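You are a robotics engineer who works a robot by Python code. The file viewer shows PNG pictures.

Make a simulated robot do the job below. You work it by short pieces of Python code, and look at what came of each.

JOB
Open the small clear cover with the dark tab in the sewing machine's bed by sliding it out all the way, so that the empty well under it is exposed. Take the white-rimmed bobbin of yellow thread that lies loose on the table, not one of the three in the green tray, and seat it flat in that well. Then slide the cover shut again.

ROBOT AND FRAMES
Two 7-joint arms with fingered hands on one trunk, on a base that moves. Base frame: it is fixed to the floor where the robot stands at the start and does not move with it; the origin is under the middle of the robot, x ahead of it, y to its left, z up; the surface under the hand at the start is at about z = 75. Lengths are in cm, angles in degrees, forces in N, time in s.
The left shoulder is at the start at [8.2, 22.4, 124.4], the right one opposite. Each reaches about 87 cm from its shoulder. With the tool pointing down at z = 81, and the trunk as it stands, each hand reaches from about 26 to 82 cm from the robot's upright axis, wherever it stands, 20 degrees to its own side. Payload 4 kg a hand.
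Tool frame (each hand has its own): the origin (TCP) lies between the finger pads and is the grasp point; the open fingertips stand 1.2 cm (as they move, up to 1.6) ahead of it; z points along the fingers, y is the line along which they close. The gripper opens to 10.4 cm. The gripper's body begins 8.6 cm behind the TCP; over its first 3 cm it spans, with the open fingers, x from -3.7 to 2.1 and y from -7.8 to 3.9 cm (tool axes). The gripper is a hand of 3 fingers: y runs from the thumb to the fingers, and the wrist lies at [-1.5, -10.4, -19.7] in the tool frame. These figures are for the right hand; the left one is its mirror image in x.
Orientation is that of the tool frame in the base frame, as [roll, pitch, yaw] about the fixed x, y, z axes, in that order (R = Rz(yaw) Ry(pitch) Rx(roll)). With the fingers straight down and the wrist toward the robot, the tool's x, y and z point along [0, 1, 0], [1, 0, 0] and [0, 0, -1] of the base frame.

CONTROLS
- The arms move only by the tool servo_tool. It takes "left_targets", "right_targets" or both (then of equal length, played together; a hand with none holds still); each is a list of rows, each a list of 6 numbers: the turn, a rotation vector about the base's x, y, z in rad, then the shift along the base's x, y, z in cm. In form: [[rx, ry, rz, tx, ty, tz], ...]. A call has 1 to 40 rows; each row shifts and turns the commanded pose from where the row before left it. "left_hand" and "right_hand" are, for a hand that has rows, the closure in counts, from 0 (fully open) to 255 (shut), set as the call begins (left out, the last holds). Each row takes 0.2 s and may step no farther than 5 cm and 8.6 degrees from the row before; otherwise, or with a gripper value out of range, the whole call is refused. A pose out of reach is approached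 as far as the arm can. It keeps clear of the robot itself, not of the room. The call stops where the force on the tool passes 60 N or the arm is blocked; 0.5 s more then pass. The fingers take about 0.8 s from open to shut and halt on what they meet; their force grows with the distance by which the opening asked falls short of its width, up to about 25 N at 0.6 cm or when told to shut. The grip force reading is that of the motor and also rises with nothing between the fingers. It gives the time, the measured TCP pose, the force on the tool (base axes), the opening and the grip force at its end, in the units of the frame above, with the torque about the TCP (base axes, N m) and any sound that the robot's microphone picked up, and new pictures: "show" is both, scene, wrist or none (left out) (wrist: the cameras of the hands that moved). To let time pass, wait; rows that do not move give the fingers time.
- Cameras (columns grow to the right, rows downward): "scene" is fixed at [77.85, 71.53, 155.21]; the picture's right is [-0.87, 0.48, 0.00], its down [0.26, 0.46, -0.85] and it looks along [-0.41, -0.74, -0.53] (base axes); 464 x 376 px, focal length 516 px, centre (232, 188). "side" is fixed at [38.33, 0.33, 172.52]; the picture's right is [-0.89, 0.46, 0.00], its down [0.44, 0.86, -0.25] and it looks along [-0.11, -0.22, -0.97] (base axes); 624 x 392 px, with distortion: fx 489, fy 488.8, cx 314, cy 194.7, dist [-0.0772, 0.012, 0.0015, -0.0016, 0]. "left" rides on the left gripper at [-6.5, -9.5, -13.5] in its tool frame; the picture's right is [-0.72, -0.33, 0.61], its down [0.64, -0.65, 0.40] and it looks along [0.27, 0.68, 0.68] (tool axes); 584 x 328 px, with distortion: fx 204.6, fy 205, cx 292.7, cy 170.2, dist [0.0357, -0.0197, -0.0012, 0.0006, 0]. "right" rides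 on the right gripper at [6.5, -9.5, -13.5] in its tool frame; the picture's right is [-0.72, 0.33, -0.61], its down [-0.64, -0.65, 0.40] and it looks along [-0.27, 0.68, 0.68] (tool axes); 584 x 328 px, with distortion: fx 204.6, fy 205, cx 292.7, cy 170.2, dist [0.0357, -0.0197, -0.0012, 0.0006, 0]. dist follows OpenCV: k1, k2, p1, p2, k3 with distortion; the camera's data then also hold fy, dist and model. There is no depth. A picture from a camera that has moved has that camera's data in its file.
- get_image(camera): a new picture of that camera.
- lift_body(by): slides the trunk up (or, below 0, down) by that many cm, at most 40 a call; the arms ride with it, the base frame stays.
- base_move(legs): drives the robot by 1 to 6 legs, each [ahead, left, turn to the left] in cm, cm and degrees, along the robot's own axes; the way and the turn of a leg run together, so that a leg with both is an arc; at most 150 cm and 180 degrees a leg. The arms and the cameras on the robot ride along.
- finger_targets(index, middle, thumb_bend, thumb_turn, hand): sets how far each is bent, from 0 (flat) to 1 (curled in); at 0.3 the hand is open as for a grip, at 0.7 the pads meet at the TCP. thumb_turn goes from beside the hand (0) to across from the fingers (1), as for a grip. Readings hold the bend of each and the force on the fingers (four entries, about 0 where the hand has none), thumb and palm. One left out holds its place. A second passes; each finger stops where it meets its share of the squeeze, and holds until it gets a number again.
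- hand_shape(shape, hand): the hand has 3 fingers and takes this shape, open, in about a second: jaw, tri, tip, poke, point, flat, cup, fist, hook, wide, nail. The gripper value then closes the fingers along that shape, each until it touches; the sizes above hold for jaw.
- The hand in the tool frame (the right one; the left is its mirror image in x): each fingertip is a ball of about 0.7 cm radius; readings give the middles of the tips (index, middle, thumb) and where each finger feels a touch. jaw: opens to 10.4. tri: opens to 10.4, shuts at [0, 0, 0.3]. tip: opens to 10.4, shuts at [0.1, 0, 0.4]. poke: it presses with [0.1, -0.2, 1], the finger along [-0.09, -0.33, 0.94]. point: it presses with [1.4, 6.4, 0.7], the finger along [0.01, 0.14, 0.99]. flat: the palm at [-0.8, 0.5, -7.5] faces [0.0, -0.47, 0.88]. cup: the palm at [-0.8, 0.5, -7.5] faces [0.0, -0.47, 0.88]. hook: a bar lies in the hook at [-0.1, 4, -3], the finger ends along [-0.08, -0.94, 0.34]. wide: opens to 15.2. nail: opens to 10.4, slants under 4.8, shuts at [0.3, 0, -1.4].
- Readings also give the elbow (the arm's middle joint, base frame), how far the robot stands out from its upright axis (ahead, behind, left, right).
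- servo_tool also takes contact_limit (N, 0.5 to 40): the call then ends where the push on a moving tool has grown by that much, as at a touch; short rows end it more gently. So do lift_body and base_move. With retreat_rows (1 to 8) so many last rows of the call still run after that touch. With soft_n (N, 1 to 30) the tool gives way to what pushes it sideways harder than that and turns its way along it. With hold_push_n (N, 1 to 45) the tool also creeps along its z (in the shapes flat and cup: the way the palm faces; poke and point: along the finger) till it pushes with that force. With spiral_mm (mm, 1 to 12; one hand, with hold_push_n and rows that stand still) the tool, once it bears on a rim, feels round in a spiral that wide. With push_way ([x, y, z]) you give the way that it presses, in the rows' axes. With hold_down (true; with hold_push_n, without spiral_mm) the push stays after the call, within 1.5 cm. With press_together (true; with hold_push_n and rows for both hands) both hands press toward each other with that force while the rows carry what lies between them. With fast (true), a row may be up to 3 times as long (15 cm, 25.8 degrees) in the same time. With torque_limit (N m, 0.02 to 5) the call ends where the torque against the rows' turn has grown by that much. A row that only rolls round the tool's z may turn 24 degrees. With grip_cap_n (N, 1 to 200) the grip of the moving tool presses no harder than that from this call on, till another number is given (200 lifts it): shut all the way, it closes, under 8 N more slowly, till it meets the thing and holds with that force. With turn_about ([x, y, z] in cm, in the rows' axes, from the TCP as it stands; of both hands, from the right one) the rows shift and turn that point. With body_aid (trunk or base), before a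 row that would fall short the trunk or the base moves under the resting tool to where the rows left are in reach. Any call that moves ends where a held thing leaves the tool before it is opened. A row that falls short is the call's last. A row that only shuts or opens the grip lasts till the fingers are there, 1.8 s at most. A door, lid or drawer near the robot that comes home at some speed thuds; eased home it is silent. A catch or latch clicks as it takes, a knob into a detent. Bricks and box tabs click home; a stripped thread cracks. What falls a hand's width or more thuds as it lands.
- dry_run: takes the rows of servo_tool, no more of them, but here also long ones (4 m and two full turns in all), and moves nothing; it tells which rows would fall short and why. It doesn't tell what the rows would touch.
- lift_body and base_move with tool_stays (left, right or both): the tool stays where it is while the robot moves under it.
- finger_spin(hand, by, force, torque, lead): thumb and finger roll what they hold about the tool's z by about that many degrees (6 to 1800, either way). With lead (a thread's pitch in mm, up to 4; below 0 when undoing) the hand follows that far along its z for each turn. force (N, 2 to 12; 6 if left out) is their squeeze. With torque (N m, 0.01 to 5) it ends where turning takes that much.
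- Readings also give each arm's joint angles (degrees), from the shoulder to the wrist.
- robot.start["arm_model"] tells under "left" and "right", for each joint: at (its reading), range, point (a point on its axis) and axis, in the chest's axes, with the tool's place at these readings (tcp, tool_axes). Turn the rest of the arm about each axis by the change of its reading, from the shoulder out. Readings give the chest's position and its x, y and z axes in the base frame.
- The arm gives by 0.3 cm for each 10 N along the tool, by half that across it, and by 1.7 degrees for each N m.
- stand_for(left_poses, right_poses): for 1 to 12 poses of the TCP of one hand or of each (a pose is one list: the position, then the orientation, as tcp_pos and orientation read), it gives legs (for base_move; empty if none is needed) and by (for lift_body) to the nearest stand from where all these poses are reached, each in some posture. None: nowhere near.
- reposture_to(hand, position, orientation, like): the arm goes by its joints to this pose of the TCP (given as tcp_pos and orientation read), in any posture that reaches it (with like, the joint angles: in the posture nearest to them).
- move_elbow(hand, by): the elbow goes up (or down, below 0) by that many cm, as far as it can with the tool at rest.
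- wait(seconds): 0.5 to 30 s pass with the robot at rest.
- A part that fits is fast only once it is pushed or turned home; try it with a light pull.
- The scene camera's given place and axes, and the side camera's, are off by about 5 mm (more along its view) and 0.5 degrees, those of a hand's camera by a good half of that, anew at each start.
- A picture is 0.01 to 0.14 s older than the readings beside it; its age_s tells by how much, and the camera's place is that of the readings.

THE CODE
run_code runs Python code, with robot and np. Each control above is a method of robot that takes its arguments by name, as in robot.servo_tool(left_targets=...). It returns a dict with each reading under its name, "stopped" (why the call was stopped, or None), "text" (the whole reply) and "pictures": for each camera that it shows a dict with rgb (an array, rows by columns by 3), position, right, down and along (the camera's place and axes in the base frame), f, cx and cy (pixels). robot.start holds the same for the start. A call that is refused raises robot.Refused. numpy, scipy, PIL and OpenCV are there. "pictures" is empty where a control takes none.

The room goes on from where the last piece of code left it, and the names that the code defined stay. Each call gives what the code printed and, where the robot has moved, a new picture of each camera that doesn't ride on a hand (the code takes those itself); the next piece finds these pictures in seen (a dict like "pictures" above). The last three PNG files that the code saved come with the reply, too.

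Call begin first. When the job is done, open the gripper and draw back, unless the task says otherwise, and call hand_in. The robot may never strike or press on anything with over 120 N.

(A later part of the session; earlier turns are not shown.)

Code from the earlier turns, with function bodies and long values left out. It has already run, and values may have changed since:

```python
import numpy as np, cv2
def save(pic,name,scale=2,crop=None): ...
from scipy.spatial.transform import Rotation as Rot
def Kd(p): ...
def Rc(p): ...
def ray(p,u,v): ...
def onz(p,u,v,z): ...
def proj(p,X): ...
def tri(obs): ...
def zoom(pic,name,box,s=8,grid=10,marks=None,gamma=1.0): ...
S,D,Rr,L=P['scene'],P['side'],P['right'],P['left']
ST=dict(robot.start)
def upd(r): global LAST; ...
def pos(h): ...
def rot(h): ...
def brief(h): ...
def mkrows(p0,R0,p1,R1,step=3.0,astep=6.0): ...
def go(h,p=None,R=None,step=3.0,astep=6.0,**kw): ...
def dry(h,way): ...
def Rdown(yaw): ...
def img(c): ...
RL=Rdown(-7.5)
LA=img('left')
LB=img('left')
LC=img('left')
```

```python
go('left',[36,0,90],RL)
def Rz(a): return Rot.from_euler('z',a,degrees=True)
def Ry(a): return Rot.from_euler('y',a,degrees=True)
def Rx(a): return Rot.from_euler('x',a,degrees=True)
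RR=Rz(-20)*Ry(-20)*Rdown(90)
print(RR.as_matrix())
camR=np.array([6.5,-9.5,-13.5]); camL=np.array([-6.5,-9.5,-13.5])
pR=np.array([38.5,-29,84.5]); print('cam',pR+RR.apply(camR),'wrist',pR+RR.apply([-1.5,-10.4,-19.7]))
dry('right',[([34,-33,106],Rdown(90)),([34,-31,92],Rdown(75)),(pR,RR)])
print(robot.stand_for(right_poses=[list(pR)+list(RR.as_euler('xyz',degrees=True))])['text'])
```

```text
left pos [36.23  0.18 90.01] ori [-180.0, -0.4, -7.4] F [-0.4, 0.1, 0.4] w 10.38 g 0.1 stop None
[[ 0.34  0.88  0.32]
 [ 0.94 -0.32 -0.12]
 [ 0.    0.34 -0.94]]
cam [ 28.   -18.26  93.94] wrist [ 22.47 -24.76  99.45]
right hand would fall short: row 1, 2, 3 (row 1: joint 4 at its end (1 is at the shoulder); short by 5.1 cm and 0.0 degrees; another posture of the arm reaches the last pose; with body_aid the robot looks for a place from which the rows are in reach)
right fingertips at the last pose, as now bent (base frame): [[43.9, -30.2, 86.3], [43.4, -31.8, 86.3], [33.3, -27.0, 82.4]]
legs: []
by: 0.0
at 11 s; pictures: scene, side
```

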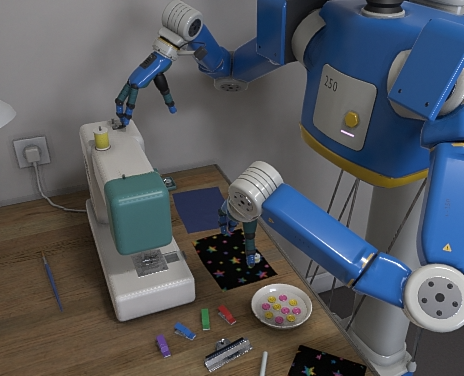

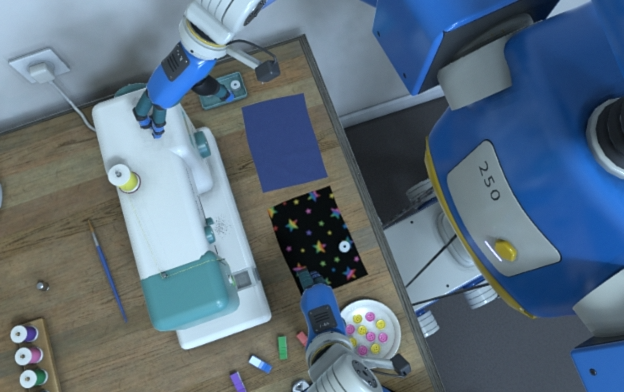

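```python
for uv in [(5,131),(303,36),(425,345)]: print(uv,onz(D,*uv,75.3))
for uv in [(345,127),(440,97)]: print(uv,onz(D,*uv,0))
print('socket',tri([(D,40,68),(S,32,152),(Rr,300,44)]))
print('dial col',tri([(D,203,146),(Rr,230,243),(LB,212,120)]))
print('dial head',tri([(D,211,236),(Rr,151,83)]))
print('takeup',tri([(D,224,262),(Rr,107,47)]))
print('head top pin',tri([(D,164,275),(Rr,185,13),(L,543,33)]))
print('reverse',tri([(D,210,222),(Rr,165,124)]))
print(ST['stands out'],ST['robot x, y, heading'],ST['chest position'])
```

```text
(5, 131) [ 80.53 -65.68  75.3 ]
(303, 36) [ 12.2  -56.05  75.3 ]
(425, 345) [21.53 14.38 75.3 ]
(345, 127) [ -4.44 -57.34   0.  ]
(440, 97) [-43.32 -51.68   0.  ]
socket (array([ 61.23, -33.12, 110.53]), [13.582297069633423, 8.855624639131394, 8.800559144942342])
dial col (array([ 41.89, -35.23,  90.71]), [0.3522519961132046, 0.4632562334832711, 0.13942409086592997])
dial head (array([ 46.23, -17.17, 101.23]), [0.19702647032655524, 0.19702647032655346])
takeup (array([ 46.09, -12.81, 101.3 ]), [0.19722899076226755, 0.19722899076226716])
head top pin (array([ 54.05, -13.97, 104.17]), [0.5865297454698287, 0.30930416524712934, 0.4408028526505538])
reverse (array([ 45.74, -19.96,  98.  ]), [0.3226237407531477, 0.3226237407531582])
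[48.3, 30.7, 45.0, 57.6] [0.24, 0.05, 0.1] [0.19, -0.17, 123.87]
at 11 s; pictures: none, as the robot has not moved
```

```python
r=upd(robot.hand_shape(shape='tip',hand='left'));print(r['text'])
def RT(t,yaw=-7.5): return Rz(yaw)*Ry(-t)*Rdown(0)
dry('left',[([39,-4,88],RT(35)),([40,-11,86],RT(35)),([46.6,-11.7,84],RT(35)),([38,-11,86],RT(35)),([26.5,-9.2,82],RT(35)),([26.5,-9.2,76.3],RT(35))])
a=img('left');save(a,'a.png',2)
```

```text
clock: 12.4
left_tcp_pos: [36.21, 0.14, 90.01]
left_orientation: [-179.9, -0.4, -7.4]
left_ft_force: [-0.6, -0.2, 1.2]
left_moment: [-0.03, 0.03, -0.04]
left_gripper_width: 9.78
left_grasp_force: 0.2
left_shape: tip
left_bend: [0.31, 0.9, 0.3, 0.97]
left_finger forces: [0.1, 0.0, 0.0, 0.1, 0.1, 0.0]
left_fingertips: [[-0.01, 5.87, 0.13], [0.95, -0.35, -4.32], [-0.02, -5.89, 0.11]]
left_joint angles: [26.7, 34.3, -43.6, 122.7, 65.3, -78.2, -30.6]
left_elbow: [24.0, 37.24, 100.5]
right_tcp_pos: [40.6, -33.48, 106.64]
right_orientation: [-179.9, -0.1, 90.0]
right_ft_force: [-0.2, -0.5, 0.0]
right_moment: [0.01, 0.0, -0.01]
right_gripper_width: 10.35
right_grasp_force: 0.0
right_shape: jaw
right_bend: [0.3, 0.3, 0.3, 0.97]
right_finger forces: [0.1, 0.0, 0.0, 0.0, 0.0, 0.0]
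right_fingertips: [[0.58, 5.77, 0.31], [-1.12, 5.91, 0.48], [0.07, -5.86, 0.24]]
right_joint angles: [-0.7, 55.1, 21.9, 142.5, 57.5, -99.2, 31.7]
right_elbow: [9.33, -49.23, 106.65]
trunk travel left (down, up): [-65.5, 28.5]
robot x, y, heading: [0.24, 0.05, 0.1]
stands out: [48.3, 30.7, 45.0, 57.6]
chest position: [0.18, -0.18, 123.87]
chest axes: [[1.0, 0.0, -0.0017], [0.0, 1.0, 0.001], [0.0017, -0.001, 1.0]]
every row is in reach
left fingertips at the last pose, as now bent (base frame): [[25.8, -15.1, 76.2], [24.7, -8.7, 80.4], [27.3, -3.4, 76.2]]
at 13 s; pictures: scene, side, a.png
```

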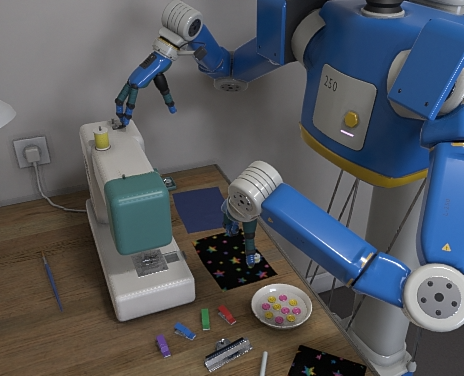

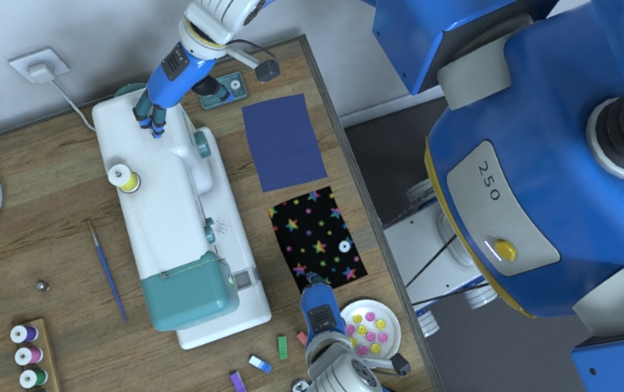

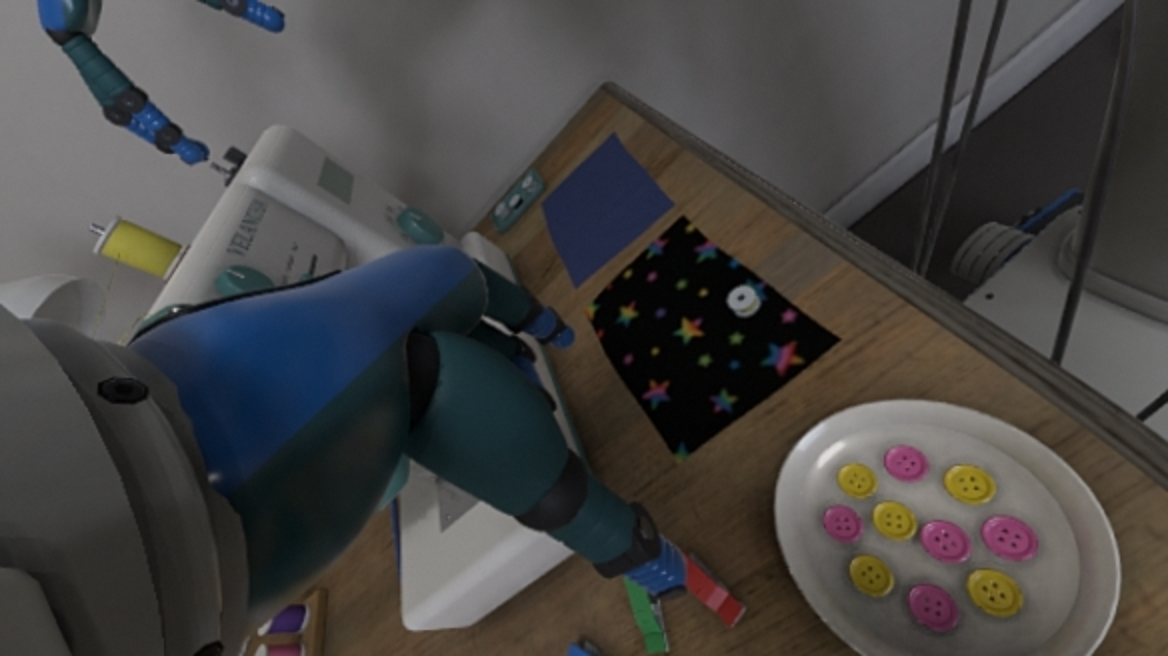

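```python
go('left',[38,-4,89],RT(35),left_hand=160)
go('left',[41,-11,87],RT(35))
print(ST['left_fingertips'],ST['left_elbow'],ST['left_joint angles'])
LD=img('left');save(LD,'a.png',2)
RD=img('right');zoom(RD,'b.png',(0,40,220,200),5)
```

```text
left pos [37.86 -4.17 89.08] ori [179.8, -34.9, -7.3] F [-0.4, -0.2, -0.1] w 3.82 g 0.0 stop None
left pos [ 41.07 -10.94  87.  ] ori [179.9, -34.8, -7.4] F [-0.1, -0.7, 0.4] w 3.9 g 0.1 stop None
[[-0.02, 2.56, 0.43], [0.86, -0.41, -4.66], [0.03, -2.71, 0.26]] [21.94, 30.23, 96.29] [23.2, 20.3, -57.8, 117.4, 20.5, -60.4, -34.6]
at 17 s; pictures: scene, side, a.png, b.png
```

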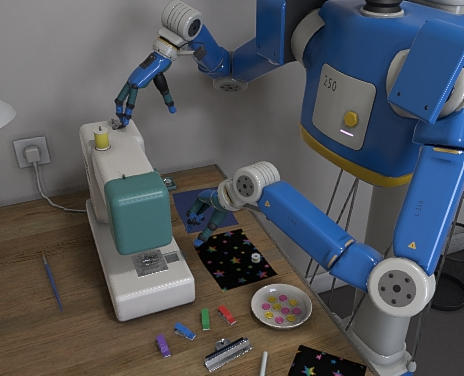

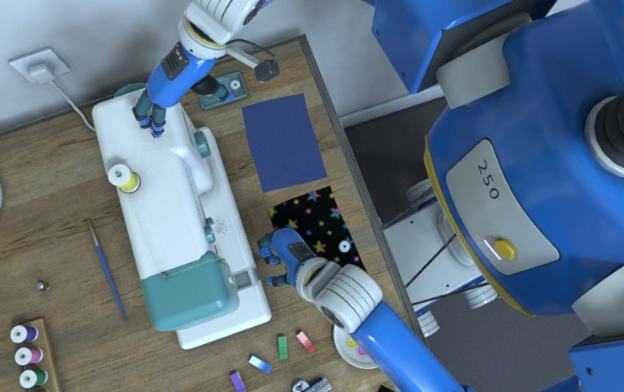

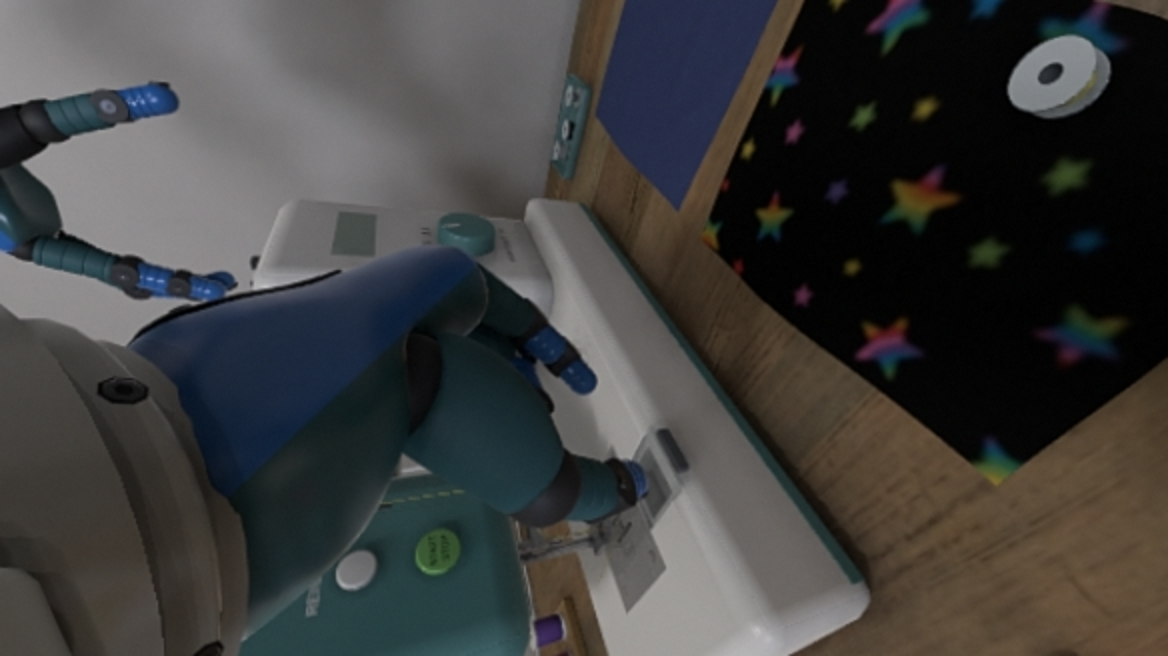

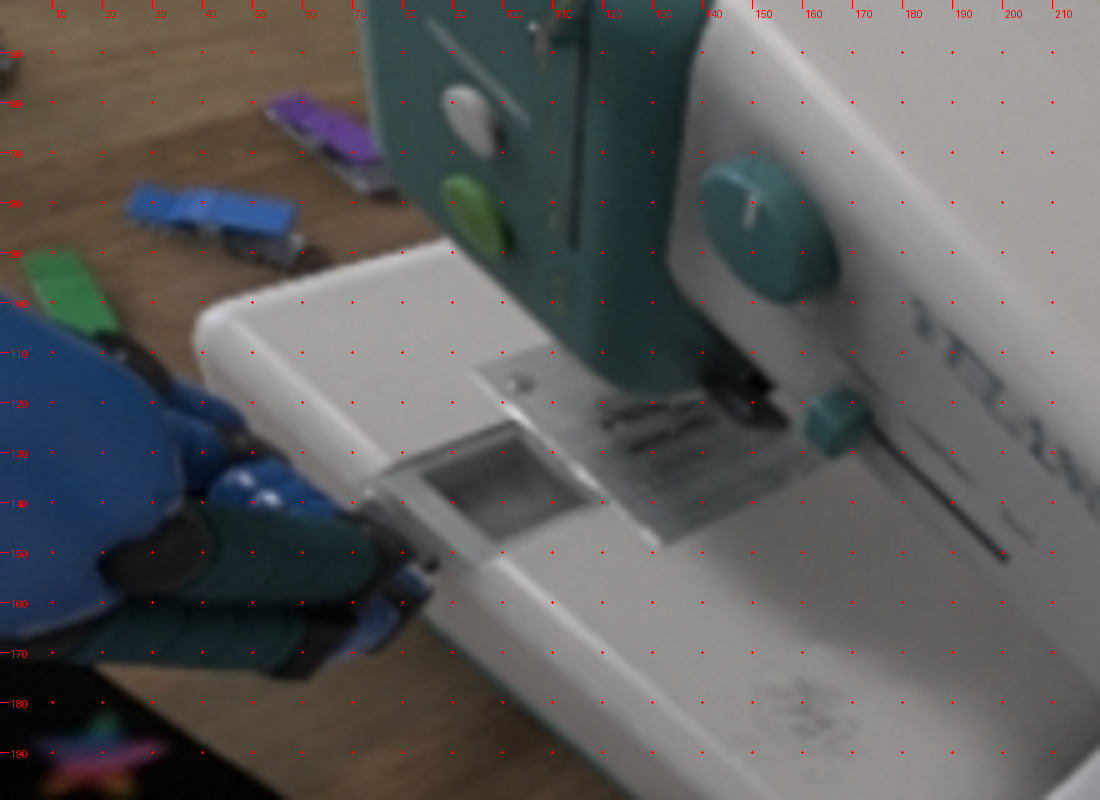

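```python
zoom(LD,'a.png',(295,195,375,290),10,gamma=0.8)
go('left',[42,-15,88.5],RT(35))
LE=img('left');zoom(LE,'b.png',(280,220,400,328),9,gamma=0.8)
go('left',[43.5,-5,88],RT(35))
LF=img('left');zoom(LF,'c.png',(290,140,390,240),10,gamma=0.8)
```

```text
left pos [ 41.92 -15.13  88.5 ] ori [-179.7, -34.8, -7.6] F [0.0, -0.2, -0.7] w 3.9 g 0.0 stop None
left pos [43.4  -4.81 88.08] ori [-179.9, -35.3, -7.9] F [0.2, 0.6, 0.8] w 3.9 g 0.1 stop None
at 20 s; pictures: scene, side, a.png, b.png, c.png
```

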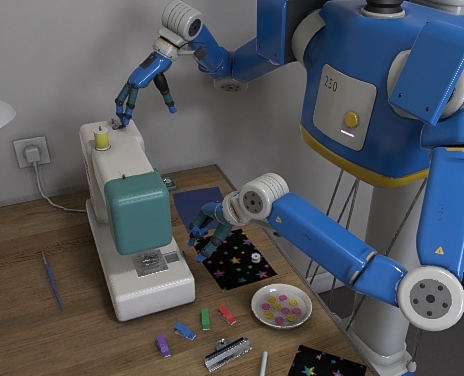

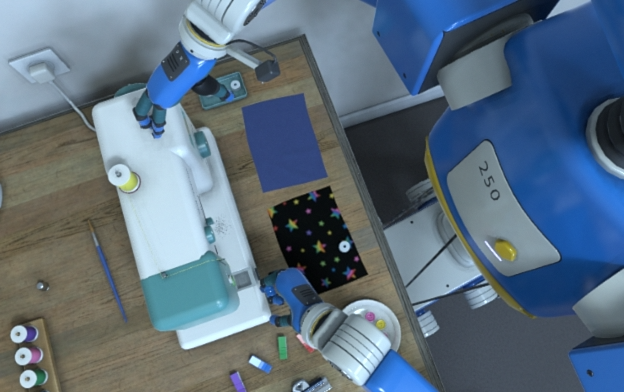

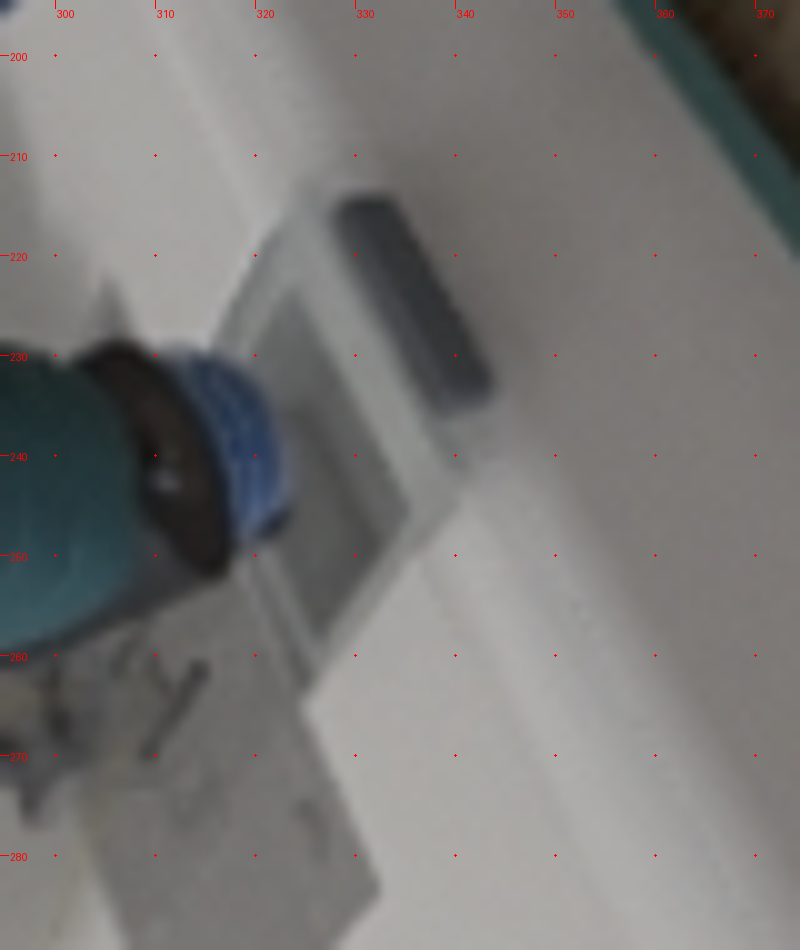

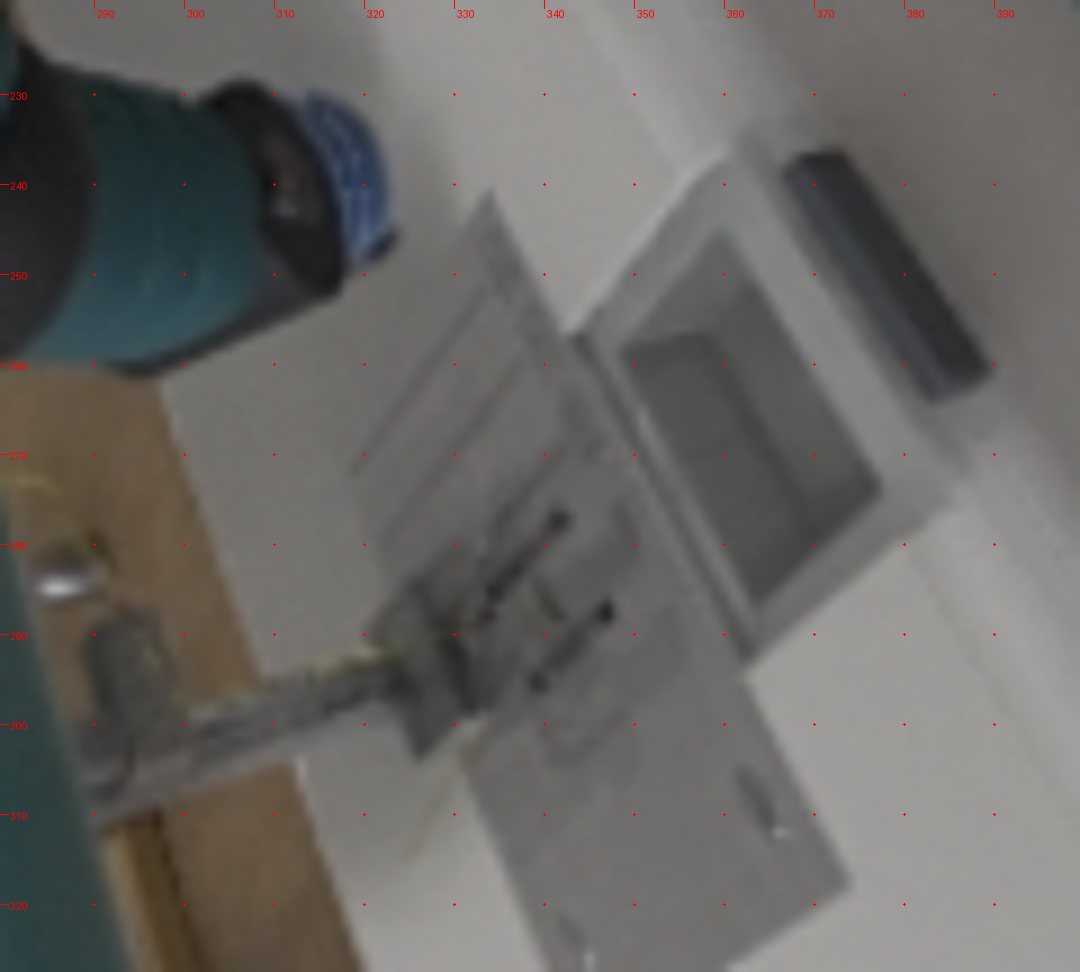

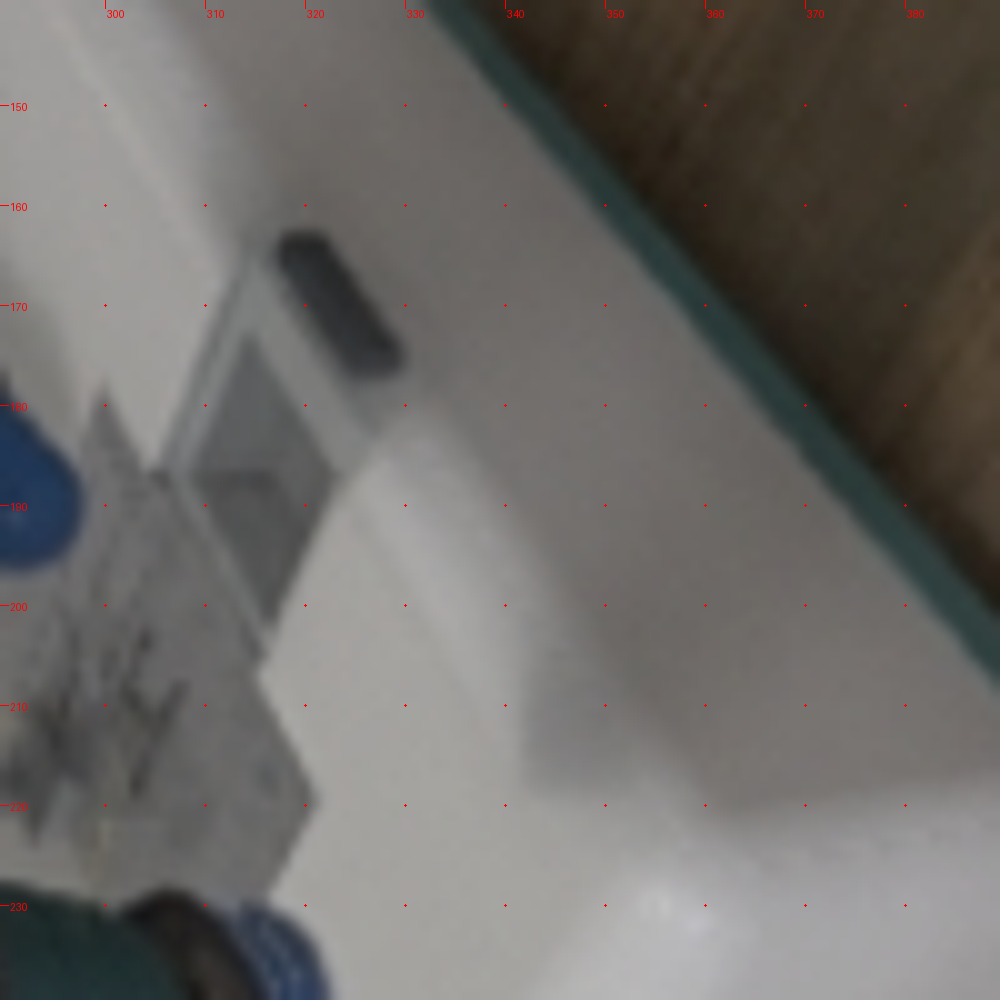

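```python
from scipy import ndimage as ndi
from scipy.optimize import least_squares
stars_uv=[(296.3,201.7),(308.3,211.2),(321,223.2),(308.7,232.7),(329.4,232.6),(289,248.6),(302.5,250.2),(322.6,263.3),(336.6,259.3),(333.2,269.6),(356.3,258.6)]
stars=[onz(D,u,v,75.4) for u,v in stars_uv]
def blob(p,X,rad=0.9):
    c=proj(p,X)[0]; d=np.linalg.norm(np.array(X)-p['position']); 
    e=proj(p,[np.array(X)+rad*np.array([np.cos(a),np.sin(a),0]) for a in np.linspace(0,6.28,12)])
    R=int(np.abs(e-c).max())+4
    H,W=p['rgb'].shape[:2]
    u0,v0=int(c[0])-R,int(c[1])-R
    if u0<0 or v0<0 or u0+2*R+1>W or v0+2*R+1>H: return None
    g=p['rgb'][v0:v0+2*R+1,u0:u0+2*R+1].astype(float).max(2)
    bg=np.percentile(g,25)
    if bg>35: return None
    lab,n=ndi.label(g>bg+22)
    best=None
    for i in range(1,n+1):
        m=lab==i
        if m[0].any() or m[-1].any() or m[:,0].any() or m[:,-1].any() or m.sum()<4: continue
        cy,cx=ndi.center_of_mass((g-bg)*m)
        dd=np.hypot(cx-R,cy-R)
        if best is None or dd<best[0]: best=(dd,cx+u0,cy+v0)
    return None if best is None else best[1:]
VIEWS={'S':(S,'scene'),'D':(D,'side'),'R':(Rr,'right'),'L':(L,'left'),'LA':(LA,'left'),'LB':(LB,'left'),'LC':(LC,'left'),'LD':(LD,'left'),'LE':(LE,'left'),'LF':(LF,'left')}
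OBS={}
for i,X in enumerate(stars):
    o={}
    for k,(p,c) in VIEWS.items():
        b=blob(p,X)
        if b is not None: o[k]=b
    OBS['s%d'%i]=o
    print(i,list(o))
OBS['wFR']={'LE':(359.7,244.8),'LD':(323.5,223),'LF':(314.3,172.5),'R':(99.5,148),'D':(247,270.5),'LC':(286,312.5),'L':(579,237)}
OBS['wFL']={'LE':(377.5,274),'LD':(335.5,245.5),'R':(84,135.5),'L':(552.5,248.5),'LF':(323,186.5)}
OBS['wBR']={'LE':(348,258.7),'LF':(308,187),'LC':(261,323.3),'D':(233.7,275),'L':(554,217.5)}
OBS['wBL']={'LE':(363.5,287.5),'LD':(326.3,260),'L':(531,227.5)}
OBS['npL']={'LE':(374,317.7),'LD':(332.6,283.5),'LF':(321,219.7),'LB':(277.5,317.5),'R':(93,113.5),'L':(506.5,231.7),'S':(168,268.7)}
OBS['npR']={'LE':(334,240.3),'LD':(305.3,221.5),'LF':(299.7,178),'LC':(250.5,294.3),'R':(132,149.5)}
OBS['slotBL']={'LE':(362.3,294),'LD':(324.8,265.3),'LF':(315.3,207.3),'LB':(274.5,297.3),'R':(103,123.3)}
OBS['slotBR']={'LE':(342,256.8),'LF':(304,186.6),'LC':(255,319.3)}
OBS['bob']={'LB':(448.5,182.8),'LC':(535.3,199.3),'LA':(368,138.3),'D':(344.2,246),'S':(255.3,255.5),'LD':(525,36.3)}
def corr(p,c,par):
    e=par[c]; R0=Rc(p); R1=R0@Rot.from_rotvec(e[:3]).as_matrix()
    q=dict(p); q['position']=np.array(p['position'])+R0@e[3:6]; q['right'],q['down'],q['along']=R1.T
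    return q
CAMS=['scene','side','left','right']
def BA(OBS,verbose=True):
    names=[k for k,o in OBS.items() if len(o)>=2]
    X0=np.array([tri([(VIEWS[v][0],*uv) for v,uv in OBS[k].items()])[0] for k in names])
    vs=list(VIEWS)
    def unpack(x): return {c:x[6*i:6*i+6] for i,c in enumerate(CAMS)},x[24:24+6*len(vs)].reshape(-1,6),x[24+6*len(vs):].reshape(-1,3)
    def res(x):
        par,pv,X=unpack(x);out=[]
        for j,v in enumerate(vs):
            p,c=VIEWS[v]; q=corr(p,c,{c:par[c]+pv[j]})
            idx=[i for i,k in enumerate(names) if v in OBS[k]]
            if idx: out+=list(((proj(q,X[idx])-np.array([OBS[names[i]][v] for i in idx]))/0.5).ravel())
            out+=list(pv[j,:3]/np.radians(0.08))+list(pv[j,3:]/0.03)
        for c in CAMS:
            s=1 if c in('scene','side') else 0.6
            out+=list(par[c][:3]/np.radians(0.4*s))+list(par[c][3:]/(np.array([.4,.4,.7])*s))
        return np.array(out)
    s=least_squares(res,np.r_[np.zeros(24+6*len(vs)),X0.ravel()],loss='soft_l1')
    par,pv,X=unpack(s.x)
    if verbose:
        for c in CAMS: print(c,np.degrees(par[c][:3]),par[c][3:])
        for k,x in zip(names,X): print(k,x,{v:round(float(np.linalg.norm(proj(corr(*VIEWS[v],par),x)[0]-uv)),1) for v,uv in OBS[k].items()})
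    return par,dict(zip(names,X))
PAR,PT=BA(OBS)
```

```text
0 ['D', 'R', 'LA', 'LB', 'LD', 'LF']
1 ['S', 'D', 'R', 'LA', 'LB', 'LF']
2 ['S', 'D', 'LA', 'LB']
3 ['S', 'D', 'LA', 'LB']
4 ['S', 'D', 'LA', 'LB']
5 ['S', 'D', 'LA', 'LB', 'LF']
6 ['S', 'D', 'R', 'LA', 'LB', 'LF']
7 ['S', 'D', 'LB']
8 ['S', 'D', 'LB']
9 ['S', 'D', 'LB']
10 []
scene [-0.31  0.32  0.04] [ 0.07  0.1  -0.  ]
side [-0.34  0.36  0.16] [ 0.14  0.08 -0.02]
left [-0.    0.23 -0.29] [-0.   -0.03 -0.1 ]
right [-0.02 -0.02 -0.04] [-0.19  0.09  0.05]
s0 [ 30.54 -21.37  75.13] {'D': 0.1, 'R': 0.1, 'LA': 0.3, 'LB': 1.2, 'LD': 0.1, 'LF': 0.1}
s1 [ 29.18 -18.53  75.13] {'S': 0.3, 'D': 0.1, 'R': 0.1, 'LA': 0.3, 'LB': 1.2, 'LF': 0.1}
s2 [ 28.03 -15.06  75.17] {'S': 0.3, 'D': 0.1, 'LA': 0.4, 'LB': 1.2}
s3 [ 31.13 -14.52  75.13] {'S': 0.2, 'D': 0.1, 'LA': 0.4, 'LB': 1.1}
s4 [ 27.5  -12.49  75.53] {'S': 0.6, 'D': 0.4, 'LA': 8.7, 'LB': 1.3}
s5 [ 36.13 -13.47  75.09] {'S': 0.1, 'D': 0.2, 'LA': 0.3, 'LB': 1.1, 'LF': 0.2}
s6 [ 33.83 -11.89  75.13] {'S': 0.2, 'D': 0.3, 'R': 0.2, 'LA': 0.2, 'LB': 1.3, 'LF': 0.1}
s7 [31.47 -7.7  75.25] {'S': 0.1, 'D': 0.2, 'LB': 1.2}
s8 [28.66 -7.14 75.29] {'S': 0.1, 'D': 0.2, 'LB': 1.4}
s9 [30.19 -5.65 75.24] {'S': 0.2, 'D': 0.2, 'LB': 1.4}
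wFR [ 44.87 -12.32  82.26] {'LE': 0.7, 'LD': 0.5, 'LF': 0.1, 'R': 0.9, 'D': 0.3, 'LC': 4.3, 'L': 0.2}
wFL [45.22 -9.7  82.24] {'LE': 0.4, 'LD': 0.2, 'R': 0.5, 'L': 0.2, 'LF': 0.7}
wBR [ 47.45 -12.65  82.35] {'LE': 0.6, 'LF': 0.2, 'LC': 0.2, 'D': 0.1, 'L': 3.7}
wBL [47.83 -9.93 82.32] {'LE': 0.3, 'LD': 0.2, 'L': 0.2}
npL [48.61 -7.78 82.54] {'LE': 0.4, 'LD': 0.9, 'LF': 0.4, 'LB': 1.3, 'R': 0.5, 'L': 0.3, 'S': 0.1}
npR [ 47.6  -15.16  82.5 ] {'LE': 0.5, 'LD': 0.5, 'LF': 0.5, 'LC': 0.0, 'R': 0.2}
slotBL [48.28 -9.62 82.49] {'LE': 0.2, 'LD': 0.2, 'LF': 0.4, 'LB': 0.4, 'R': 0.2}
slotBR [ 47.71 -13.15  82.66] {'LE': 0.4, 'LF': 0.2, 'LC': 0.4}
bob [26.21 -8.59 76.52] {'LB': 1.8, 'LC': 1.6, 'LA': 2.3, 'D': 0.3, 'S': 0.4, 'LD': 0.4}
at 20 s; pictures: none, as the robot has not moved
```

```python
def C(p,c): return corr(p,c,PAR)
for i in range(len(stars)):
    k='s%d'%i
    X=PT[k] if k in PT else onz(C(D,'side'),*stars_uv[i],75.15)
    if i==4: X=onz(C(D,'side'),*stars_uv[i],75.15)
    o={}
    for v,(p,c) in VIEWS.items():
        q=C(p,c);b=blob(q,X)
        if b is not None and np.linalg.norm(proj(q,X)[0]-b)<3.5: o[v]=b
    OBS[k]=o
del OBS['wFR']['LC'],OBS['wBR']['L']
PAR,PT=BA(OBS)
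```

```text
scene [-0.29  0.35  0.21] [ 0.07  0.13 -0.06]
side [-0.36  0.4   0.15] [ 0.09  0.04 -0.13]
left [ 0.06  0.18 -0.33] [-0.04  0.02 -0.14]
right [-0.02 -0.01 -0.02] [-0.17  0.06 -0.  ]
s0 [ 30.53 -21.35  75.2 ] {'D': 0.1, 'R': 0.1, 'LB': 1.5, 'LC': 0.6, 'LD': 0.1, 'LE': 0.6}
s1 [ 29.18 -18.5   75.19] {'S': 0.2, 'D': 0.2, 'R': 0.1, 'LA': 0.0, 'LB': 1.5, 'LC': 0.7, 'LD': 0.3, 'LE': 0.7, 'LF': 0.3}
s2 [ 28.01 -15.02  75.21] {'S': 0.2, 'D': 0.2, 'LA': 0.0, 'LB': 1.7, 'LC': 0.8, 'LD': 0.3, 'LE': 0.8, 'LF': 0.2}
s3 [ 31.12 -14.48  75.19] {'S': 0.2, 'D': 0.2, 'R': 0.0, 'LA': 0.1, 'LB': 1.6, 'LC': 0.7, 'LD': 0.2, 'LE': 0.6, 'LF': 0.3}
s4 [ 27.43 -12.57  75.22] {'S': 0.1, 'D': 0.2, 'LA': 0.2, 'LB': 1.8, 'LC': 1.0, 'LD': 0.5, 'LE': 0.8, 'LF': 0.2}
s5 [ 36.12 -13.42  75.2 ] {'S': 0.1, 'D': 0.4, 'R': 0.1, 'LA': 0.2, 'LB': 1.5, 'LC': 0.7, 'LD': 0.2, 'LE': 0.4, 'LF': 0.2}
s6 [ 33.83 -11.86  75.2 ] {'S': 0.1, 'D': 0.3, 'R': 0.2, 'LA': 0.1, 'LB': 1.6, 'LC': 0.8, 'LD': 0.3, 'LE': 0.5, 'LF': 0.2}
s7 [31.45 -7.69 75.21] {'S': 0.1, 'D': 0.2, 'LA': 0.3, 'LB': 1.8, 'LC': 1.2, 'LD': 0.7, 'LF': 0.2}
s8 [28.62 -7.14 75.21] {'S': 0.2, 'D': 0.2, 'LA': 0.3, 'LB': 2.1, 'LC': 1.4, 'LD': 0.8, 'LF': 0.2}
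s9 [30.18 -5.63 75.21] {'S': 0.2, 'D': 0.2, 'LA': 0.5, 'LB': 2.0, 'LC': 1.5, 'LD': 1.0, 'LF': 0.2}
s10 [25.07 -5.48 75.11] {'LA': 0.4, 'LB': 2.3}
wFR [ 44.9  -12.34  82.31] {'LE': 0.5, 'LD': 0.3, 'LF': 0.1, 'R': 0.7, 'D': 0.3, 'L': 0.5}
wFL [45.23 -9.67 82.3 ] {'LE': 0.3, 'LD': 0.3, 'R': 0.6, 'L': 0.4, 'LF': 0.8}
wBR [ 47.45 -12.64  82.42] {'LE': 0.6, 'LF': 0.1, 'LC': 0.2, 'D': 0.1}
wBL [47.84 -9.91 82.37] {'LE': 0.4, 'LD': 0.2, 'L': 0.1}
npL [48.61 -7.76 82.59] {'LE': 0.5, 'LD': 0.9, 'LF': 0.5, 'LB': 1.5, 'R': 0.5, 'L': 0.3, 'S': 0.1}
npR [ 47.62 -15.13  82.56] {'LE': 0.6, 'LD': 0.6, 'LF': 0.5, 'LC': 0.1, 'R': 0.1}
slotBL [48.29 -9.6  82.55] {'LE': 0.3, 'LD': 0.2, 'LF': 0.5, 'LB': 0.6, 'R': 0.2}
slotBR [ 47.7  -13.11  82.74] {'LE': 0.6, 'LF': 0.2, 'LC': 0.4}
bob [26.19 -8.62 76.42] {'LB': 2.1, 'LC': 1.5, 'LA': 1.8, 'D': 0.1, 'S': 0.3, 'LD': 1.0}
at 20 s; pictures: none, as the robot has not moved
```

```python
V={k:C(*v) for k,v in VIEWS.items()}
for nm,o in {'topback-':{'LE':(366.5,238.3),'LD':(327.5,216.3),'LF':(317,163.5),'LC':(296.3,302),'R':(87.5,152.5)},
 'botfront-':{'LE':(373,236.3),'LD':(333.7,214),'LF':(322,162.5),'LC':(304.5,300.5),'R':(85,154.3)},
 'botfront+':{'LE':(389.7,261),'LD':(344,233.7),'LF':(330,176),'R':(71,141)},
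 'topback+':{'LE':(383,264.3),'LD':(338.5,236.5),'LF':(325,177.5),'R':(74,139.3),'L':(562,260)}}.items():
    X,e=tri([(V[k],*uv) for k,uv in o.items()]);print(nm,X,np.array(e))
yaw=np.degrees(np.arctan2(*(PT['npL']-PT['npR'])[:2]));print('yaw',-yaw)
W=(PT['wFR']+PT['wFL']+PT['wBR']+PT['wBL'])/4;print('W',W)
print('well floor BR',onz(V['LE'],358,256.5,81.2),onz(V['LE'],358,256.5,81.0),tri([(V['LE'],358.3,256.5),(V['LF'],316.5,187),(V['LC'],271.5,321.5)]))
zoom(LE,'a.png',(340,225,400,295),14,gamma=0.7)
zoom(L,'b.png',(520,205,584,275),14,gamma=0.6)
```

```text
topback- [ 43.45 -12.02  82.48] [0.03 0.04 0.08 0.06 0.05]
botfront- [ 43.17 -11.89  81.92] [0.01 0.03 0.02 0.05 0.05]
botfront+ [43.5  -9.55 82.04] [0.09 0.08 0.05 0.13]
topback+ [43.86 -9.6  82.46] [0.08 0.09 0.11 0.04 0.28]
yaw -7.690953313171674
W [ 46.36 -11.14  82.35]
well floor BR [ 47.31 -12.58  81.2 ] [ 47.54 -12.7   81.  ] (array([ 47.61, -12.72,  80.97]), [0.04581887610893773, 0.052236598835460536, 0.010025767616896506])
at 20 s; pictures: a.png, b.png
```

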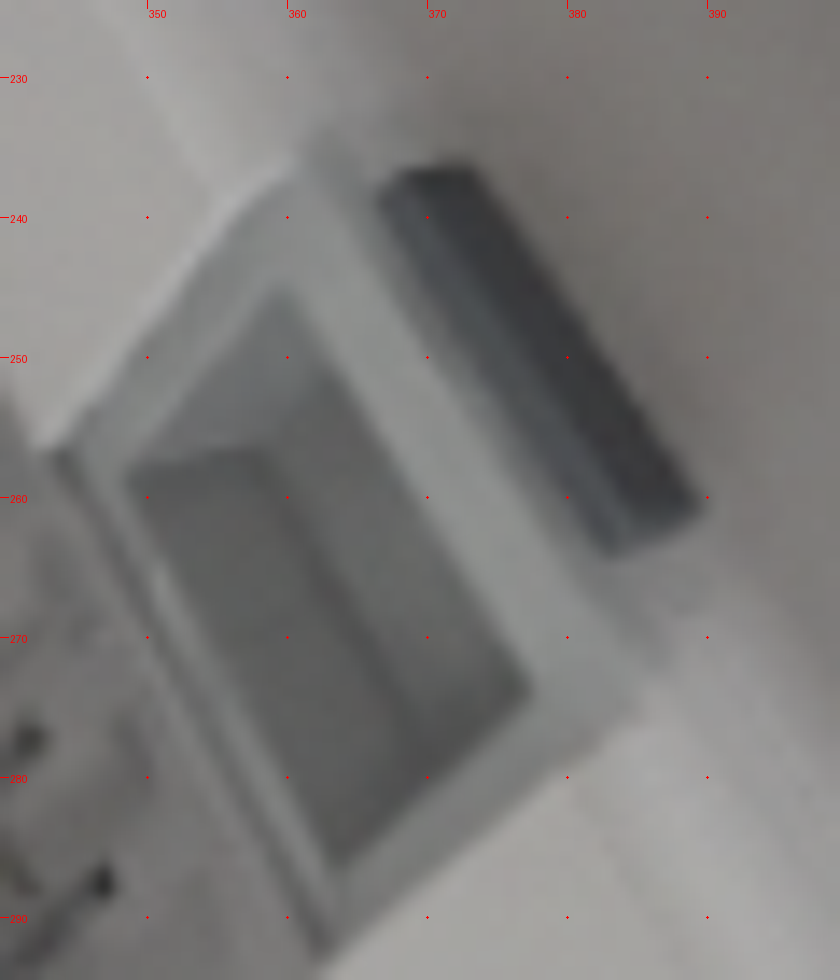

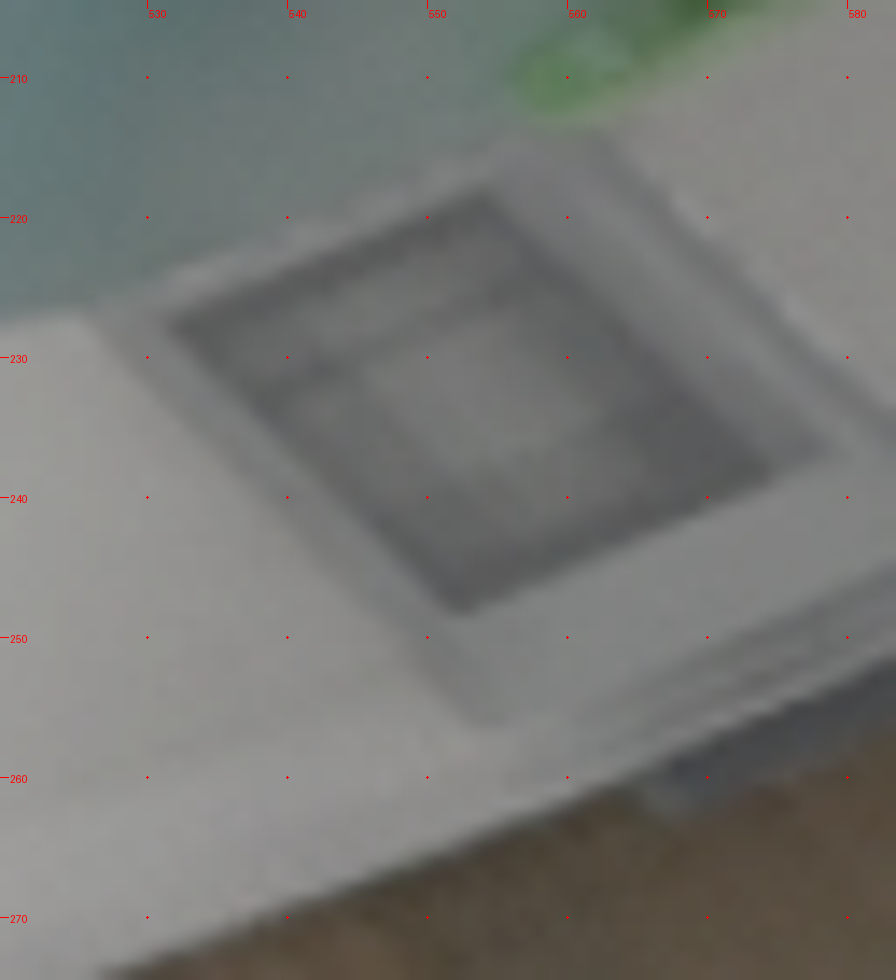

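```python
YAW=-7.7
A_=np.array([np.cos(np.radians(YAW)),np.sin(np.radians(YAW)),0]);B_=np.array([-A_[1],A_[0],0])
W0=np.array([46.36,-11.14,0])
def M(a,b,z): return W0+a*A_+b*B_+np.array([0,0,z])
def toM(X): d=np.array(X)-W0; return np.array([d@A_,d@B_,d[2]])
RW=RT(35,YAW)
def settle(t=0.5): 
    r=upd(robot.wait(seconds=t)); return r
def tips(h='left'): return np.array([pos(h)+rot(h).apply(t) for t in ST[h+'_fingertips']])
go('left',M(-3,0,87),RW,left_hand=250)
go('left',M(-2.0,0,84.8),RW,step=1)
settle();brief('left');print(toM(pos('left')),[toM(t) for t in tips()],ST['left_fingertips'])
LG=img('left');RG=img('right')
zoom(LG,'a.png',(240,150,380,280),7,gamma=0.8,marks=proj(C(LG,'left'),tips()))
zoom(RG,'b.png',(30,70,170,180),7,marks=proj(C(RG,'right'),tips()))
SG=img('scene');zoom(SG,'c.png',(110,160,260,290),7,marks=proj(C(SG,'scene'),tips()))
```

```text
left pos [ 43.43 -10.88  86.87] ori [179.8, -35.0, -7.1] F [-0.4, -0.5, -0.7] w 1.62 g 0.1 stop None
left pos [ 44.49 -10.84  84.78] ori [179.5, -34.9, -7.5] F [0.9, -0.5, 0.3] w 0.15 g 0.0 stop None
left pos [ 44.53 -10.87  84.74] ori [179.5, -34.9, -7.5] F [-0.2, 0.2, -0.4] w 0.15 g 0.0 stop None
[-1.85  0.02 84.74] [array([-1.66, -0.95, 84.35]), array([-3.81,  0.47, 89.05]), array([-1.71,  0.9 , 84.49])] [[-0.07, 0.97, 0.44], [0.86, -0.41, -4.66], [-0.03, -0.88, 0.28]]
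at 23 s; pictures: scene, side, a.png, b.png, c.png
```

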